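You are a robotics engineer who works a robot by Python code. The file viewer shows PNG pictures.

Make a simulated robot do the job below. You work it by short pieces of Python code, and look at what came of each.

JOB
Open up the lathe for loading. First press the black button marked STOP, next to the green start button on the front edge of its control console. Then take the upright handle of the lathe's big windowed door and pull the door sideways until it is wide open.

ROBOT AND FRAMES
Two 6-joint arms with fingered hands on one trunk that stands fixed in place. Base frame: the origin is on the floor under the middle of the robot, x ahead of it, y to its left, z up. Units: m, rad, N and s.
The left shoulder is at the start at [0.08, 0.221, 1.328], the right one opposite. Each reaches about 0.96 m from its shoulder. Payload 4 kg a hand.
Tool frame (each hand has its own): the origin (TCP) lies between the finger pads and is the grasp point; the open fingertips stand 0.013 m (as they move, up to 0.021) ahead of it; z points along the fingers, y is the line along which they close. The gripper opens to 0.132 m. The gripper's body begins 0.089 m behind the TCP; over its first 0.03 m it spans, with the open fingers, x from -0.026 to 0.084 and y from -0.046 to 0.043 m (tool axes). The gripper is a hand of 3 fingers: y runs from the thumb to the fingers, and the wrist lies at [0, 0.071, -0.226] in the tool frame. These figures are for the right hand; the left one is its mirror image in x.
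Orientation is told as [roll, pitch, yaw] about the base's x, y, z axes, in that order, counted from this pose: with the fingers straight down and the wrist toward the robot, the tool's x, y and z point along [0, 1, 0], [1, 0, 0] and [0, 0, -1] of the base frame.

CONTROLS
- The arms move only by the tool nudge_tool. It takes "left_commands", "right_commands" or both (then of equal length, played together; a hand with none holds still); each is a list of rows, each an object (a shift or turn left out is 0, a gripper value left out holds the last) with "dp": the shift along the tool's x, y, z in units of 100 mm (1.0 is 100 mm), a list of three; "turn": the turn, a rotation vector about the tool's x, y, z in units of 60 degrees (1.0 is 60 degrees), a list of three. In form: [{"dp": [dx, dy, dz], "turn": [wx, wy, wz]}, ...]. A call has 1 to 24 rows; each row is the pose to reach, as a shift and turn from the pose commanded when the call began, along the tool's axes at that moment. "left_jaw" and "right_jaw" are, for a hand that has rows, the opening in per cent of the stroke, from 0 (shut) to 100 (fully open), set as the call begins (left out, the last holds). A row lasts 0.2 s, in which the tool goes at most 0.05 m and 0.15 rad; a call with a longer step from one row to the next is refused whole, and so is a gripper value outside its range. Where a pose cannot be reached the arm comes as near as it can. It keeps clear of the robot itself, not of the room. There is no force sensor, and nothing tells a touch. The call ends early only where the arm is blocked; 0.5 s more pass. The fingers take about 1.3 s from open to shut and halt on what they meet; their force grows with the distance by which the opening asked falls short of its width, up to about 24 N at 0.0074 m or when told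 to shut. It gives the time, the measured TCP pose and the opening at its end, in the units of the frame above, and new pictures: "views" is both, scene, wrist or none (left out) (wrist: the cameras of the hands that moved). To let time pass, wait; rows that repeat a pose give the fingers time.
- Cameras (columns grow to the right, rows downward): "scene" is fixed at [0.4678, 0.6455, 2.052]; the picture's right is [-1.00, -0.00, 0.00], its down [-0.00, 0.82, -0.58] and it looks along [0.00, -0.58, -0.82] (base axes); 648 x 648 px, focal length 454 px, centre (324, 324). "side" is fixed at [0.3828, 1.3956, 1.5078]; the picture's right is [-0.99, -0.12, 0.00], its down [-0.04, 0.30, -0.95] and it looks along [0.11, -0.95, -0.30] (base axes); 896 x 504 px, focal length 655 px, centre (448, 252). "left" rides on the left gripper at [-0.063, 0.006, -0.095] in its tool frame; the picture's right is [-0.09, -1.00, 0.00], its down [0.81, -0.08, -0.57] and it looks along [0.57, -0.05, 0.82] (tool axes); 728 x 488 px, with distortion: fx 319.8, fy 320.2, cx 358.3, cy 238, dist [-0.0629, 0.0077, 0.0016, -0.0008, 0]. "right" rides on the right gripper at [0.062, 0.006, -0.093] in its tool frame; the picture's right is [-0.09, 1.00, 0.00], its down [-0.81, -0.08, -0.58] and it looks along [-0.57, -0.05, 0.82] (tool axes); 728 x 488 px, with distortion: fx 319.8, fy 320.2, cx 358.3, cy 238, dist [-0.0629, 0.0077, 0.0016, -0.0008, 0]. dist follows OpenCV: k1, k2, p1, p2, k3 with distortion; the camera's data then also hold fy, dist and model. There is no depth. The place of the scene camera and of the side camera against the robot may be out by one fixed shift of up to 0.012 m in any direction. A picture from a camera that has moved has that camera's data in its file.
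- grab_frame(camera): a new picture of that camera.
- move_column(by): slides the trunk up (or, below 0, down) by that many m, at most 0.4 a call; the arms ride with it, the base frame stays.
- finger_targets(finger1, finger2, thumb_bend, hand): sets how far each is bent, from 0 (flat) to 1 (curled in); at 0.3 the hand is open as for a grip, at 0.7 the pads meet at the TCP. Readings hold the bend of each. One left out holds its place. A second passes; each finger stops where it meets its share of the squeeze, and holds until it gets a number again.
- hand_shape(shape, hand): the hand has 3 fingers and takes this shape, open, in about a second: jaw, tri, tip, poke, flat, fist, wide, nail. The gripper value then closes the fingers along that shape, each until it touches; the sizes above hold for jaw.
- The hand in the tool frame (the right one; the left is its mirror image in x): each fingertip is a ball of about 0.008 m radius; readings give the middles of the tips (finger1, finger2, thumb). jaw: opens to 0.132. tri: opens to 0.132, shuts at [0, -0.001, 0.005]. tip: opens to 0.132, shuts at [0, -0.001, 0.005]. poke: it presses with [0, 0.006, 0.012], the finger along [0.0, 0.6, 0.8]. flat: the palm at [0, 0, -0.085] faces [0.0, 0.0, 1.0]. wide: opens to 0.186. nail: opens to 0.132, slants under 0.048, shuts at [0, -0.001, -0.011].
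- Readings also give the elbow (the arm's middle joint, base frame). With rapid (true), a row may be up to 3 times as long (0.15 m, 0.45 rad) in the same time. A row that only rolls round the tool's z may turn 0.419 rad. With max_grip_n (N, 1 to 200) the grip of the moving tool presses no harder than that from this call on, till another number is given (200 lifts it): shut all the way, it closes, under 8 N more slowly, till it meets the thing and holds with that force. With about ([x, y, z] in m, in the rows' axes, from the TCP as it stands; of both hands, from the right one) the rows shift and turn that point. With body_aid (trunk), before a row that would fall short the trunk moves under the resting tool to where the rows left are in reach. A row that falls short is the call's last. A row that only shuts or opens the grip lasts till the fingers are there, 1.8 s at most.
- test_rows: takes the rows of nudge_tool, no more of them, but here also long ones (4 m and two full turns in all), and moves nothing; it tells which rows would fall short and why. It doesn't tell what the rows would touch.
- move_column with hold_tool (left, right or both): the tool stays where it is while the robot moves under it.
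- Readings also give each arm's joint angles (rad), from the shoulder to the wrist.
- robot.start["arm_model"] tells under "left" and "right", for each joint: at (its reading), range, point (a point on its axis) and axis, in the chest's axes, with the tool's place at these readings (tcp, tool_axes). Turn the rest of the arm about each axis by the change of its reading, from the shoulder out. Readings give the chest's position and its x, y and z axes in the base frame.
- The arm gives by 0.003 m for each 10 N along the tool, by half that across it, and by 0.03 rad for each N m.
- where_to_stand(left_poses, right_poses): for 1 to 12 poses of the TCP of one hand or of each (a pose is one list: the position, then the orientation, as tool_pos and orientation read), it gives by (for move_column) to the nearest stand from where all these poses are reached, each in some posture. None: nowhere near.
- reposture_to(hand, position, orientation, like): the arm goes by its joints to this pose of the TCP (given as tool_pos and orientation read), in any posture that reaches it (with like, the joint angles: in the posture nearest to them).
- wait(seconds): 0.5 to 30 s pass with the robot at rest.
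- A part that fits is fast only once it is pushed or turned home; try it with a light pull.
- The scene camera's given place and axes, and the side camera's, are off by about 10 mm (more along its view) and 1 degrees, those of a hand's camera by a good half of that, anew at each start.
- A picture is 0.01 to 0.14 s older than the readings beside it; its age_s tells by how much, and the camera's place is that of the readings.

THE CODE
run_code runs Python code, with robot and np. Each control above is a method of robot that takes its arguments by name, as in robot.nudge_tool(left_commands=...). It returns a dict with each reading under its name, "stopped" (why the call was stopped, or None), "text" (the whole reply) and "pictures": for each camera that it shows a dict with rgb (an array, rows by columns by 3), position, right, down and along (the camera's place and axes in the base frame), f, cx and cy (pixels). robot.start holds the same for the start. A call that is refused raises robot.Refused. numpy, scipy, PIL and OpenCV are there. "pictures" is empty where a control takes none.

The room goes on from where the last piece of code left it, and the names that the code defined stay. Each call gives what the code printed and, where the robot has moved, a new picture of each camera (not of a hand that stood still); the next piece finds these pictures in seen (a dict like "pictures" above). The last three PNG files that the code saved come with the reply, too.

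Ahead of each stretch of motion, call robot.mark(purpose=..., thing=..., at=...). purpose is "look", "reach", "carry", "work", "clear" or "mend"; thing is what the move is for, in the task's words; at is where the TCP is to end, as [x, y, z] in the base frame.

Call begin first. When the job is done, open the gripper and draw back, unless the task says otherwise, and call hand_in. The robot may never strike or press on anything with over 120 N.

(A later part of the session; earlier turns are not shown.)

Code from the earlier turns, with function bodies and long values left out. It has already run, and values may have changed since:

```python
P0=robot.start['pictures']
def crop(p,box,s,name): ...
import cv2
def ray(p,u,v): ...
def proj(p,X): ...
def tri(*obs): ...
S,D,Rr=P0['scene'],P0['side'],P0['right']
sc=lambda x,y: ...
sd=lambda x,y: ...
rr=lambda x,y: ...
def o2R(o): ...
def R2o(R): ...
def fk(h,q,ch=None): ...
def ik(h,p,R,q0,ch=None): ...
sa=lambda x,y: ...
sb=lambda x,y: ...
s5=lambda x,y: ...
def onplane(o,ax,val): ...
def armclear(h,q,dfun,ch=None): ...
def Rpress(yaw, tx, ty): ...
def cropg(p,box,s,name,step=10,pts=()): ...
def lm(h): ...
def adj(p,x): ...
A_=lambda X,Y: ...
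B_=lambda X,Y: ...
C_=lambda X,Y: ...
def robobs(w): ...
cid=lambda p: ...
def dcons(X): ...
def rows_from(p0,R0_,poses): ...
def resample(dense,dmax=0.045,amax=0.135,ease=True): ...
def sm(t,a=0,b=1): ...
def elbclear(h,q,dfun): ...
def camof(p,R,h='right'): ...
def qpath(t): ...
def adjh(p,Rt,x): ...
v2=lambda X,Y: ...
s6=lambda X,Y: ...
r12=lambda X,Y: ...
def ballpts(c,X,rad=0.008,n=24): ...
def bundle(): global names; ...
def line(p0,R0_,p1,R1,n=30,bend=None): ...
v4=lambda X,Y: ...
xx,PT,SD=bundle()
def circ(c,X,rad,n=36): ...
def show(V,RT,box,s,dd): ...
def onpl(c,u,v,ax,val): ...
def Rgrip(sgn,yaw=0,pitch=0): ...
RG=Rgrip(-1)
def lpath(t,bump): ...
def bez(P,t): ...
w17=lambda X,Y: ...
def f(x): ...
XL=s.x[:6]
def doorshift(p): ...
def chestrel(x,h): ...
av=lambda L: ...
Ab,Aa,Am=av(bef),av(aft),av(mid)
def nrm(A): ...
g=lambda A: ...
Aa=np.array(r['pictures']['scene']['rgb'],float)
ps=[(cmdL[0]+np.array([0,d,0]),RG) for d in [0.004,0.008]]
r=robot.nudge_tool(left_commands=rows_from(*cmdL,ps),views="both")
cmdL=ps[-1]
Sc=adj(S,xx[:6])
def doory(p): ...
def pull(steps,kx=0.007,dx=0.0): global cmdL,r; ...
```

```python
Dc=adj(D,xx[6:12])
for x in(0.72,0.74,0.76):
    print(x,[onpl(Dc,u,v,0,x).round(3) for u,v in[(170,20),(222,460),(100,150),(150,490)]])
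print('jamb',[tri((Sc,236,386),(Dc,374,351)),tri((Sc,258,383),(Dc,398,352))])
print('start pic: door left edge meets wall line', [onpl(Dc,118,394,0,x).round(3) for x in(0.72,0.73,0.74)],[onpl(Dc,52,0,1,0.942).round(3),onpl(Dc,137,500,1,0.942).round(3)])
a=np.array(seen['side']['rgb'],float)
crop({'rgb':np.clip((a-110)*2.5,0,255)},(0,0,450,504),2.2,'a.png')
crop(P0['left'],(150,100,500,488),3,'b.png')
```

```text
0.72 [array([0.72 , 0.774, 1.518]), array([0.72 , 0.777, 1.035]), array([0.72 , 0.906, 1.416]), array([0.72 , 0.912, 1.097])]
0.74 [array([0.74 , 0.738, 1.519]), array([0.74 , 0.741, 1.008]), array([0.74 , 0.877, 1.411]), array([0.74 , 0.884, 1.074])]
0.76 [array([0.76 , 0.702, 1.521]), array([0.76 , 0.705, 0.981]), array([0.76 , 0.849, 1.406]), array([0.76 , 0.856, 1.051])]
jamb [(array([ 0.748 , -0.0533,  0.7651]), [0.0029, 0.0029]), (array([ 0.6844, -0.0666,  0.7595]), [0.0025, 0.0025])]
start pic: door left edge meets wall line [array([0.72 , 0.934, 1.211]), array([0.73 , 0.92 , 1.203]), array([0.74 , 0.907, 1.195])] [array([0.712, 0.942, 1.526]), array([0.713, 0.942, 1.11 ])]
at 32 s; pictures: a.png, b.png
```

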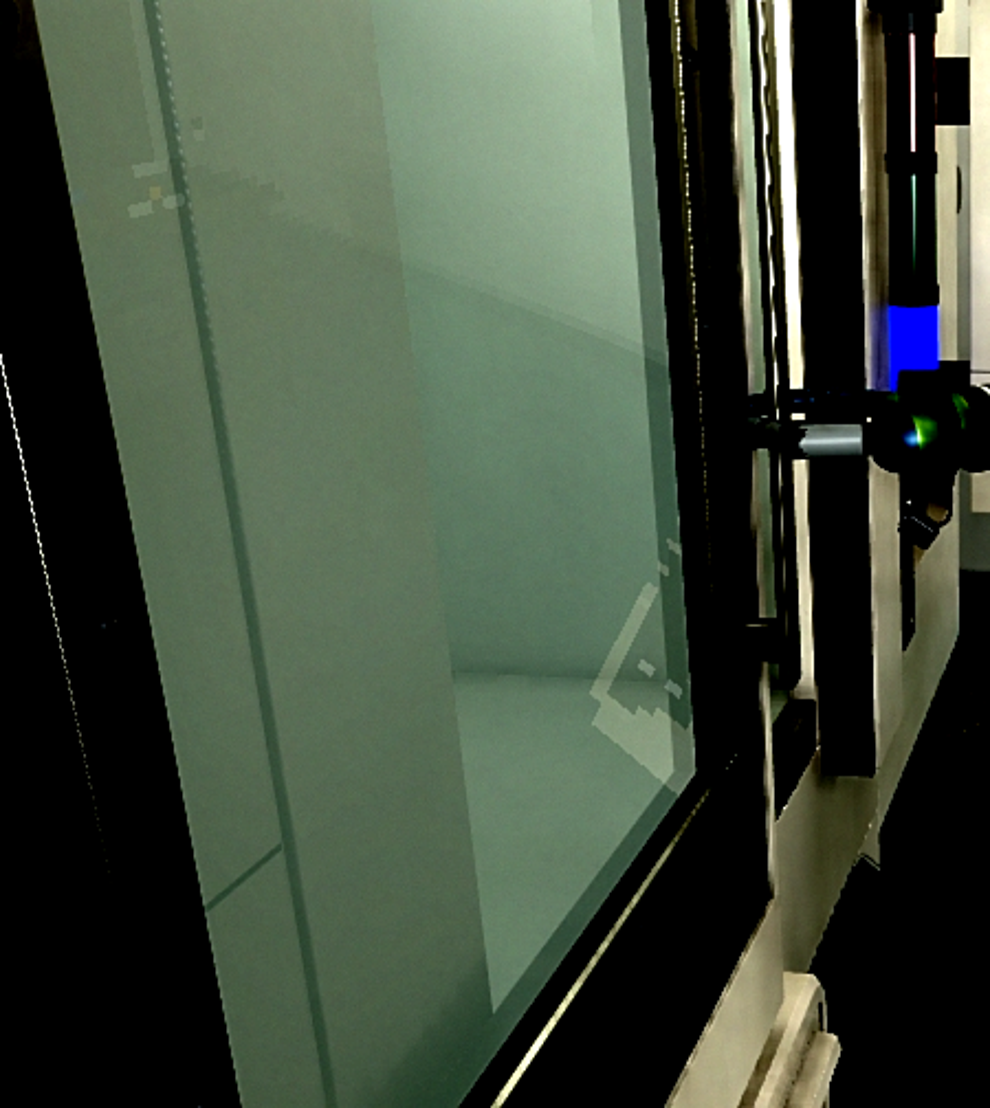

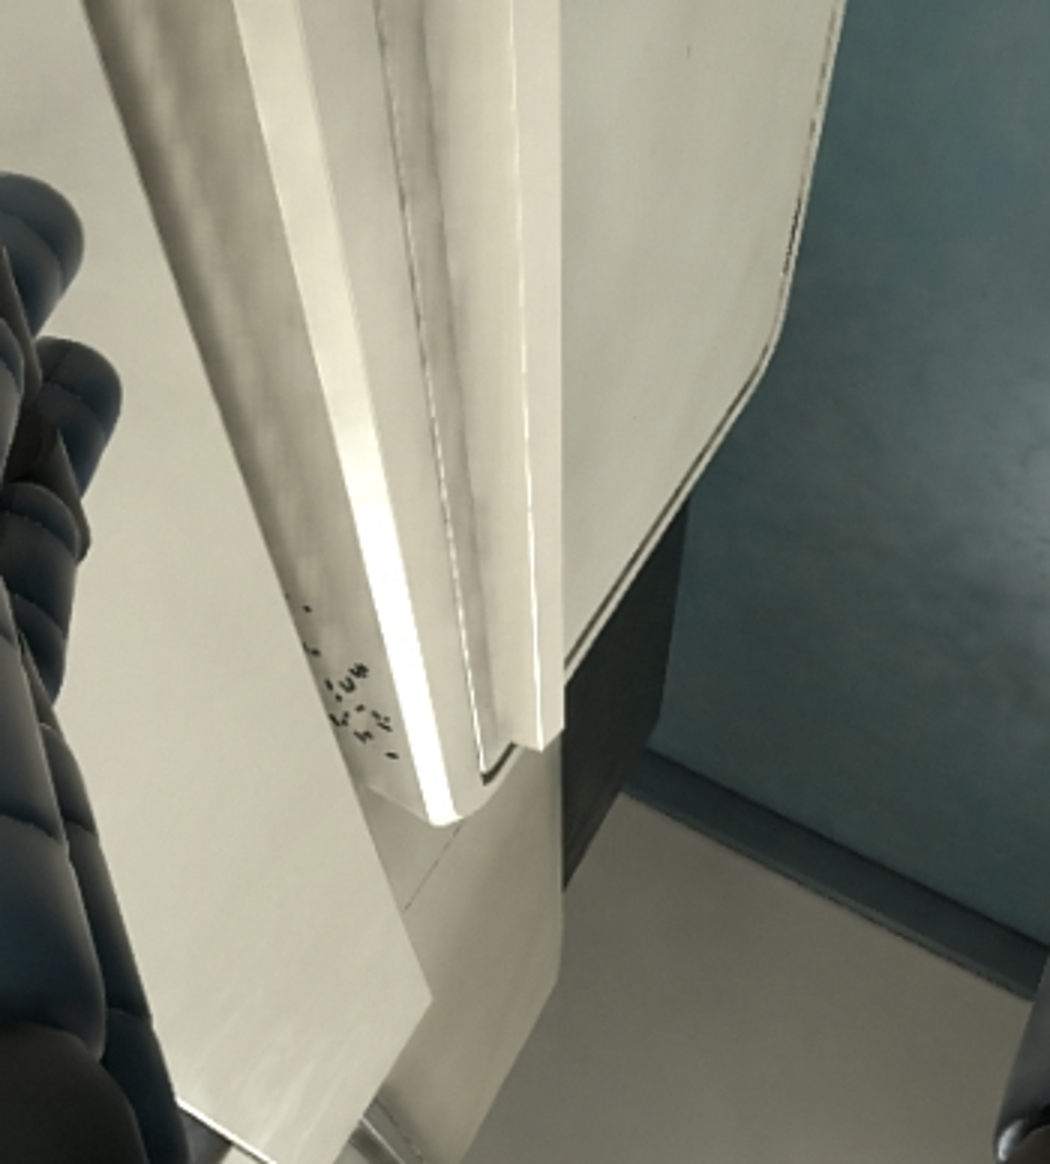

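```python
pull([0.007,0.014,0.021,0.025,0.025,0.025,0.025,0.022,0.018,0.012,0.008])
lag=cmdL[0][1]-r['left_tool_pos'][1];print('lag',lag)
n=0
while r['stopped'] is None and lag<0.012 and r['left_tool_pos'][1]<0.85 and n<7:
    pull([0.010,0.014,0.010]);n+=1
    lag=cmdL[0][1]-r['left_tool_pos'][1];print('lag',round(lag,4))
```

```text
cmd [0.6593 0.6478 1.28  ]
stopped None
left_bend [0.69, 0.69, 0.68]
left_fingertips [[-0.0122, 0.0107, 0.0033], [0.0117, 0.0107, 0.0032], [0.0003, -0.0035, -0.0019]]
left_grip_width 0.0134
left_tool_pos [0.6644, 0.64, 1.2781]
left_orientation [1.572, 0.002, -1.568]
chest position [0.006, -0.0041, 1.329]
left_joint angles [0.782, 0.613, 0.0, 1.819, 0.106, -0.859, -1.635]
lag 0.007800000000000029
cmd [0.6596 0.6818 1.28  ]
stopped None
left_bend [0.7, 0.7, 0.68]
left_fingertips [[-0.012, 0.0092, 0.0024], [0.0121, 0.0094, 0.0036], [0.0002, -0.0048, -0.0027]]
left_grip_width 0.0123
left_tool_pos [0.6635, 0.6794, 1.2779]
left_orientation [1.574, 0.001, -1.565]
chest position [0.0051, -0.0012, 1.3275]
left_joint angles [0.829, 0.667, 0.0, 1.716, 0.175, -0.815, -1.684]
lag 0.0024
cmd [0.6598 0.7158 1.28  ]
stopped None
left_bend [0.71, 0.71, 0.68]
left_fingertips [[-0.012, 0.0092, 0.0024], [0.0121, 0.0094, 0.0036], [0.0003, -0.0035, -0.0022]]
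left_grip_width 0.0132
left_tool_pos [0.6649, 0.7133, 1.2782]
left_orientation [1.575, 0.002, -1.563]
chest position [0.005, -0.0012, 1.3275]
left_joint angles [0.871, 0.723, 0.0, 1.602, 0.243, -0.764, -1.742]
lag 0.0025
cmd [0.66   0.7498 1.28  ]
stopped None
left_bend [0.61, 0.62, 0.88]
left_fingertips [[-0.012, 0.0219, 0.006], [0.0118, 0.0223, 0.0074], [0.0003, 0.002, -0.0054]]
left_grip_width 0.0166
left_tool_pos [0.667, 0.7303, 1.2796]
left_orientation [1.576, 0.009, -1.565]
chest position [0.0046, -0.0122, 1.3275]
left_joint angles [0.902, 0.764, 0.0, 1.504, 0.302, -0.716, -1.796]
lag 0.0195
at 38 s; pictures: scene, left, side
```

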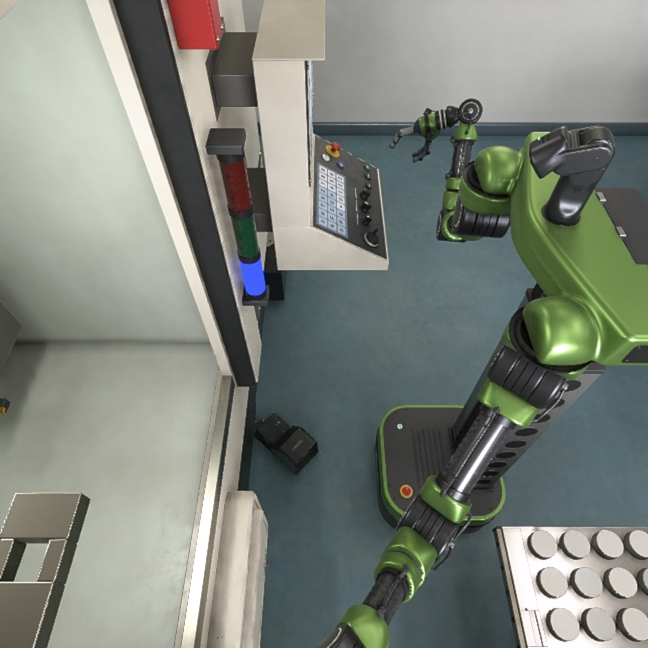

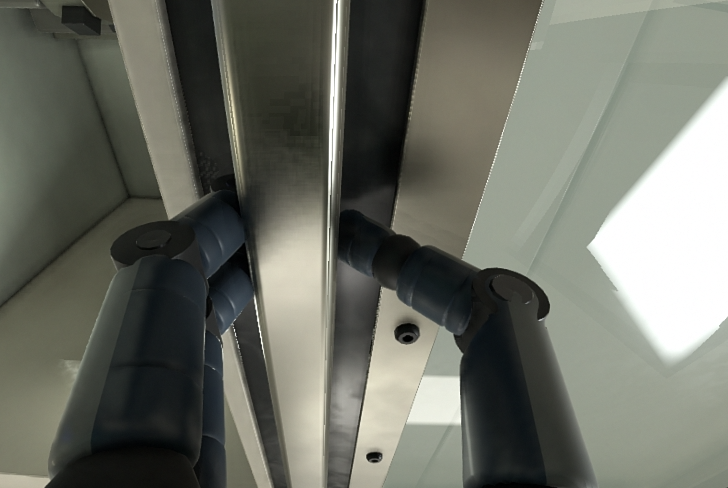

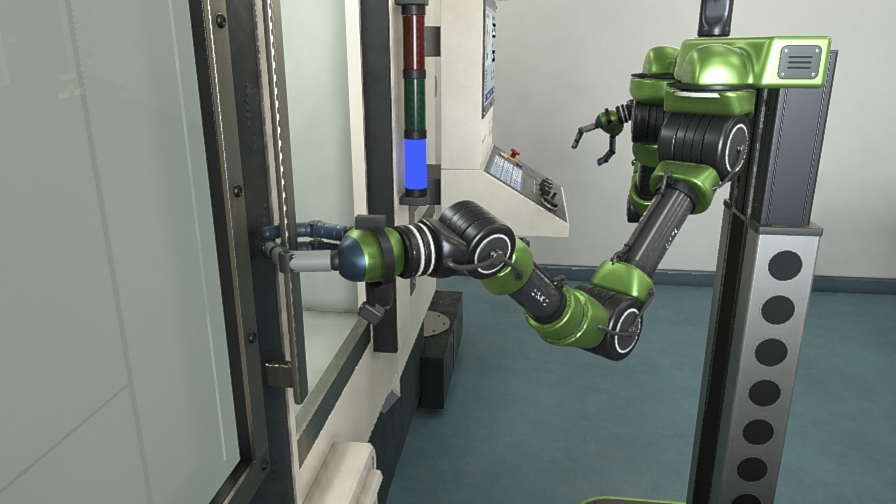

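```python
Dn=seen['side']
def screwy(p):
    a=cv2.GaussianBlur(np.array(p['rgb'],float).mean(2),(0,0),1.0);out=[]
    for u,v in[(220,20),(238,190),(252,338)]:
        w=a[v-8:v+9,u-8:u+9];m=np.clip(np.percentile(w,30)-w,0,None)
        yy,xx_=np.mgrid[v-8:v+9,u-8:u+9];uu,vv=(m*xx_).sum()/m.sum(),(m*yy).sum()/m.sum()
        out.append(onpl(Dc,uu,vv,0,0.6765).round(4))
    return out
print(screwy(Dn))
RWn=o2R(r['left_orientation']);c=adjh(seen['left'],RWn,XL)
print('bar edges',[onpl(c,u,v,0,0.644).round(4) for u,v in[(211,0),(350,0),(256,300),(334,300)]])
print('screw',onpl(c,406,333,0,0.676),'door edge',onpl(c,110,0,0,0.68))
Dstop=Dn;Sstop=seen['scene']
cropg(Dn,(180,0,420,504),2.4,'a.png',20)
```

```text
[array([0.6765, 0.7611, 1.516 ]), array([0.6765, 0.758 , 1.3511]), array([0.6765, 0.7503, 1.1815])]
bar edges [array([0.644 , 0.694 , 1.2114]), array([0.644 , 0.7238, 1.2096]), array([0.644 , 0.6949, 1.3021]), array([0.644 , 0.7237, 1.2998])]
screw [0.676  0.764  1.3565] door edge [0.68   0.6481 1.2117]
at 38 s; pictures: a.png
```

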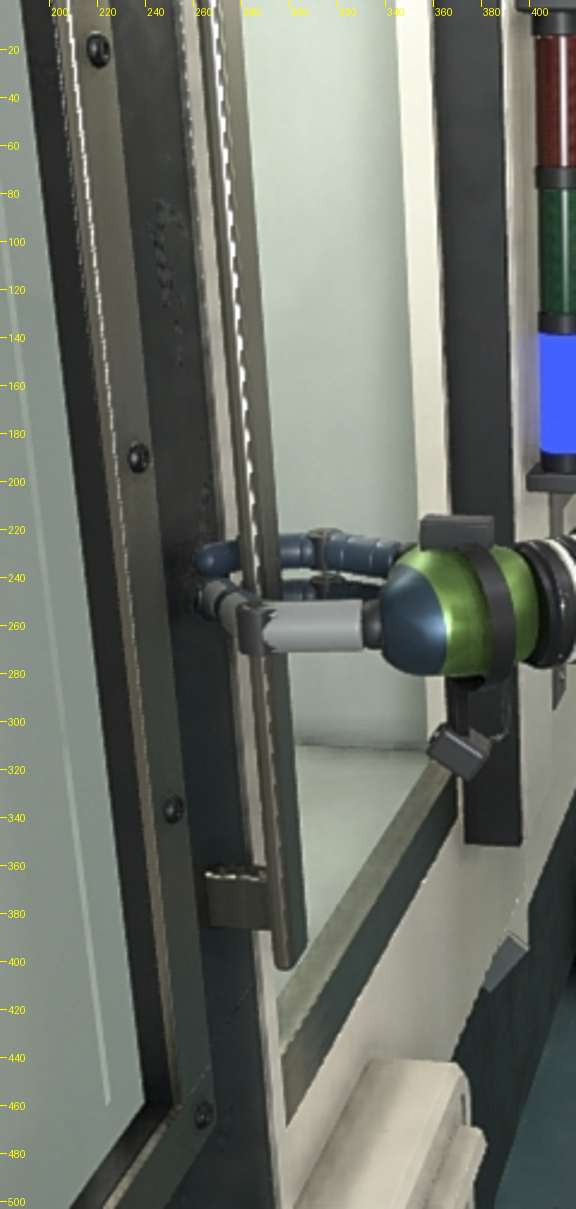

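```python
seq=[(0,-0.003),(-0.002,-0.010),(-0.005,-0.018),(-0.011,-0.025),(-0.028,-0.030),(-0.058,-0.032),(-0.093,-0.032),(-0.122,-0.032),(-0.135,-0.032)]
ps=[(cmdL[0]+np.array([a,b,0]),RG) for a,b in seq]
rows=rows_from(*cmdL,ps)
t=robot.test_rows(left_commands=rows);print(t['text'])
assert 'every row is in reach' in t['text']
robot.mark(purpose="clear",thing="upright handle of the door",at=ps[-1][0].round(3).tolist())
r=robot.nudge_tool(left_commands=rows,left_jaw=100,views="both");cmdL=ps[-1]
print(r['text'])
robot.wait(seconds=2.0)
Dn=robot.grab_frame(camera='side')['pictures']['side'];Sn=robot.grab_frame(camera='scene')['pictures']['scene']
for A,Bq,box in[(Dstop,Dn,(208,8,234,34)),(Dstop,Dn,(255,350,312,410)),(Sstop,Sn,(5,485,100,600))]:
    a,b=[cv2.cvtColor(np.array(p['rgb'])[box[1]:box[3],box[0]:box[2]].astype(np.float32),cv2.COLOR_RGB2GRAY) for p in(A,Bq)]
    try: print(cv2.findTransformECC(a,b,np.eye(2,3,dtype=np.float32),cv2.MOTION_TRANSLATION)[1][:,2])
    except Exception: print('no match')
```

```text
every row is in reach
left fingertips at the last pose, as now bent (base frame): [[0.528, 0.696, 1.267], [0.528, 0.696, 1.291], [0.517, 0.716, 1.279]]
t: 41.5
left_tool_pos: [0.5225, 0.7193, 1.2794]
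left_orientation: [1.574, 0.003, -1.566]
left_grip_width: 0.1311
left_shape: jaw
left_bend: [0.3, 0.3, 0.3]
left_fingertips: [[-0.0122, 0.0744, 0.0049], [0.0127, 0.0738, 0.0049], [0.0, -0.0749, 0.0034]]
left_joint angles: [1.101, 0.578, 0.0, 1.895, 0.496, -0.96, -1.868]
left_elbow: [0.1868, 0.4329, 1.0334]
right_tool_pos: [0.1973, -0.7368, 1.1638]
right_orientation: [0.225, 0.529, -3.045]
right_grip_width: 0.0782
right_shape: jaw
right_bend: [0.46, 0.46, 0.47]
right_fingertips: [[0.012, 0.0477, 0.0051], [-0.0116, 0.0464, 0.0057], [0.0003, -0.0492, 0.0033]]
right_joint angles: [1.695, 0.668, 0.0, 1.876, -1.724, 1.861, -0.831]
right_elbow: [0.048, -0.4793, 1.0578]
left joints allow a turn about the tool's z of: [0.698, -5.411]
trunk travel left (down, up): [-0.58, 0.26]
chest position: [0.0019, 0.0002, 1.3288]
chest axes: [[1.0, 0.0, -0.001], [0.0, 1.0, 0.0002], [0.001, -0.0002, 1.0]]
[-0.0033 -0.0237]
[0.0259 0.0319]
[-0.0158  0.0226]
at 43 s; pictures: scene, right, left, side
```

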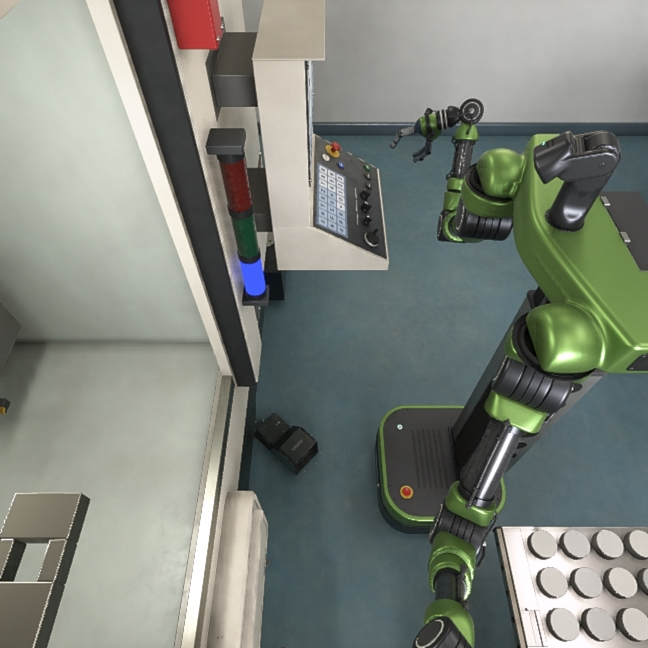

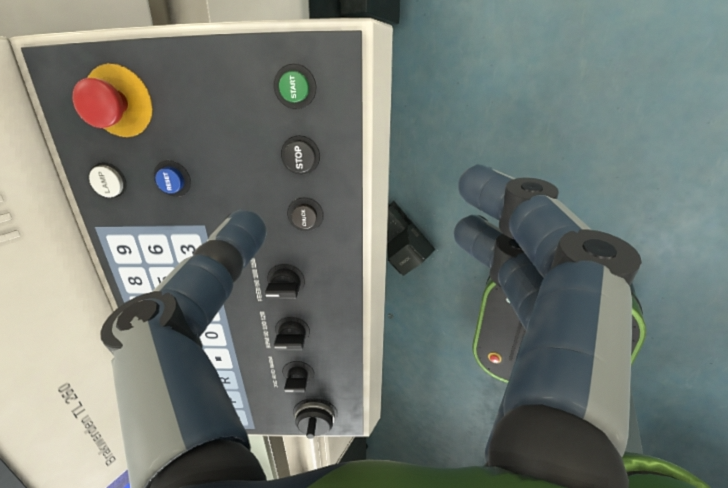

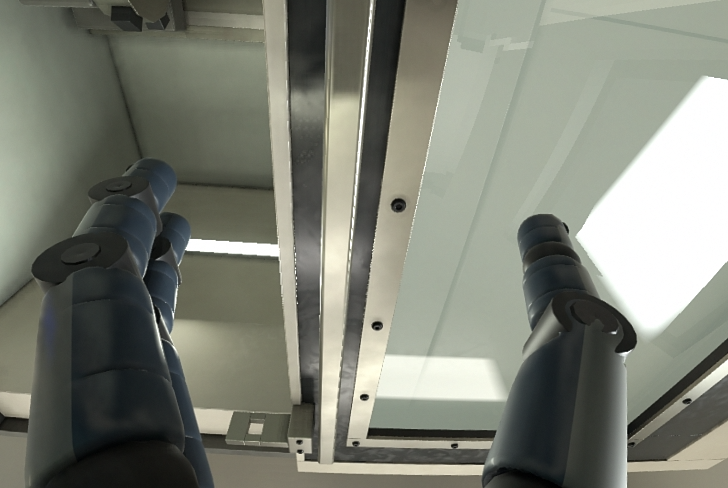

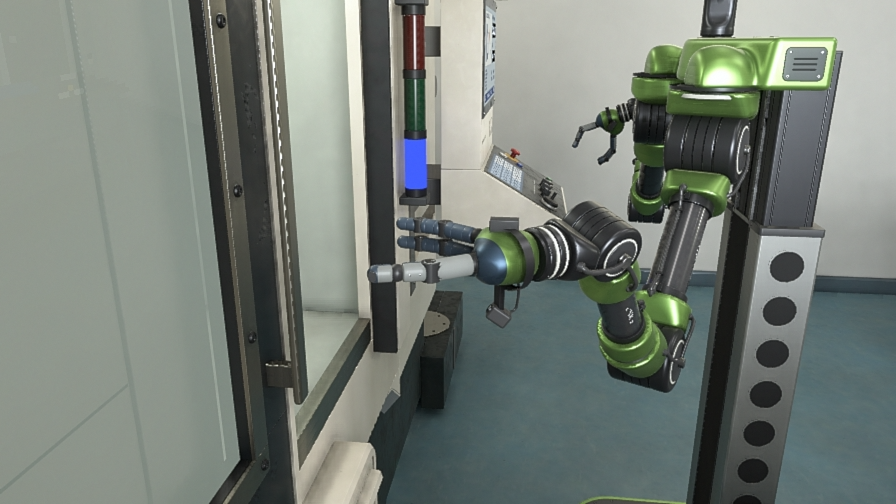

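Request:
hand_in()

```text
Handed in.
```

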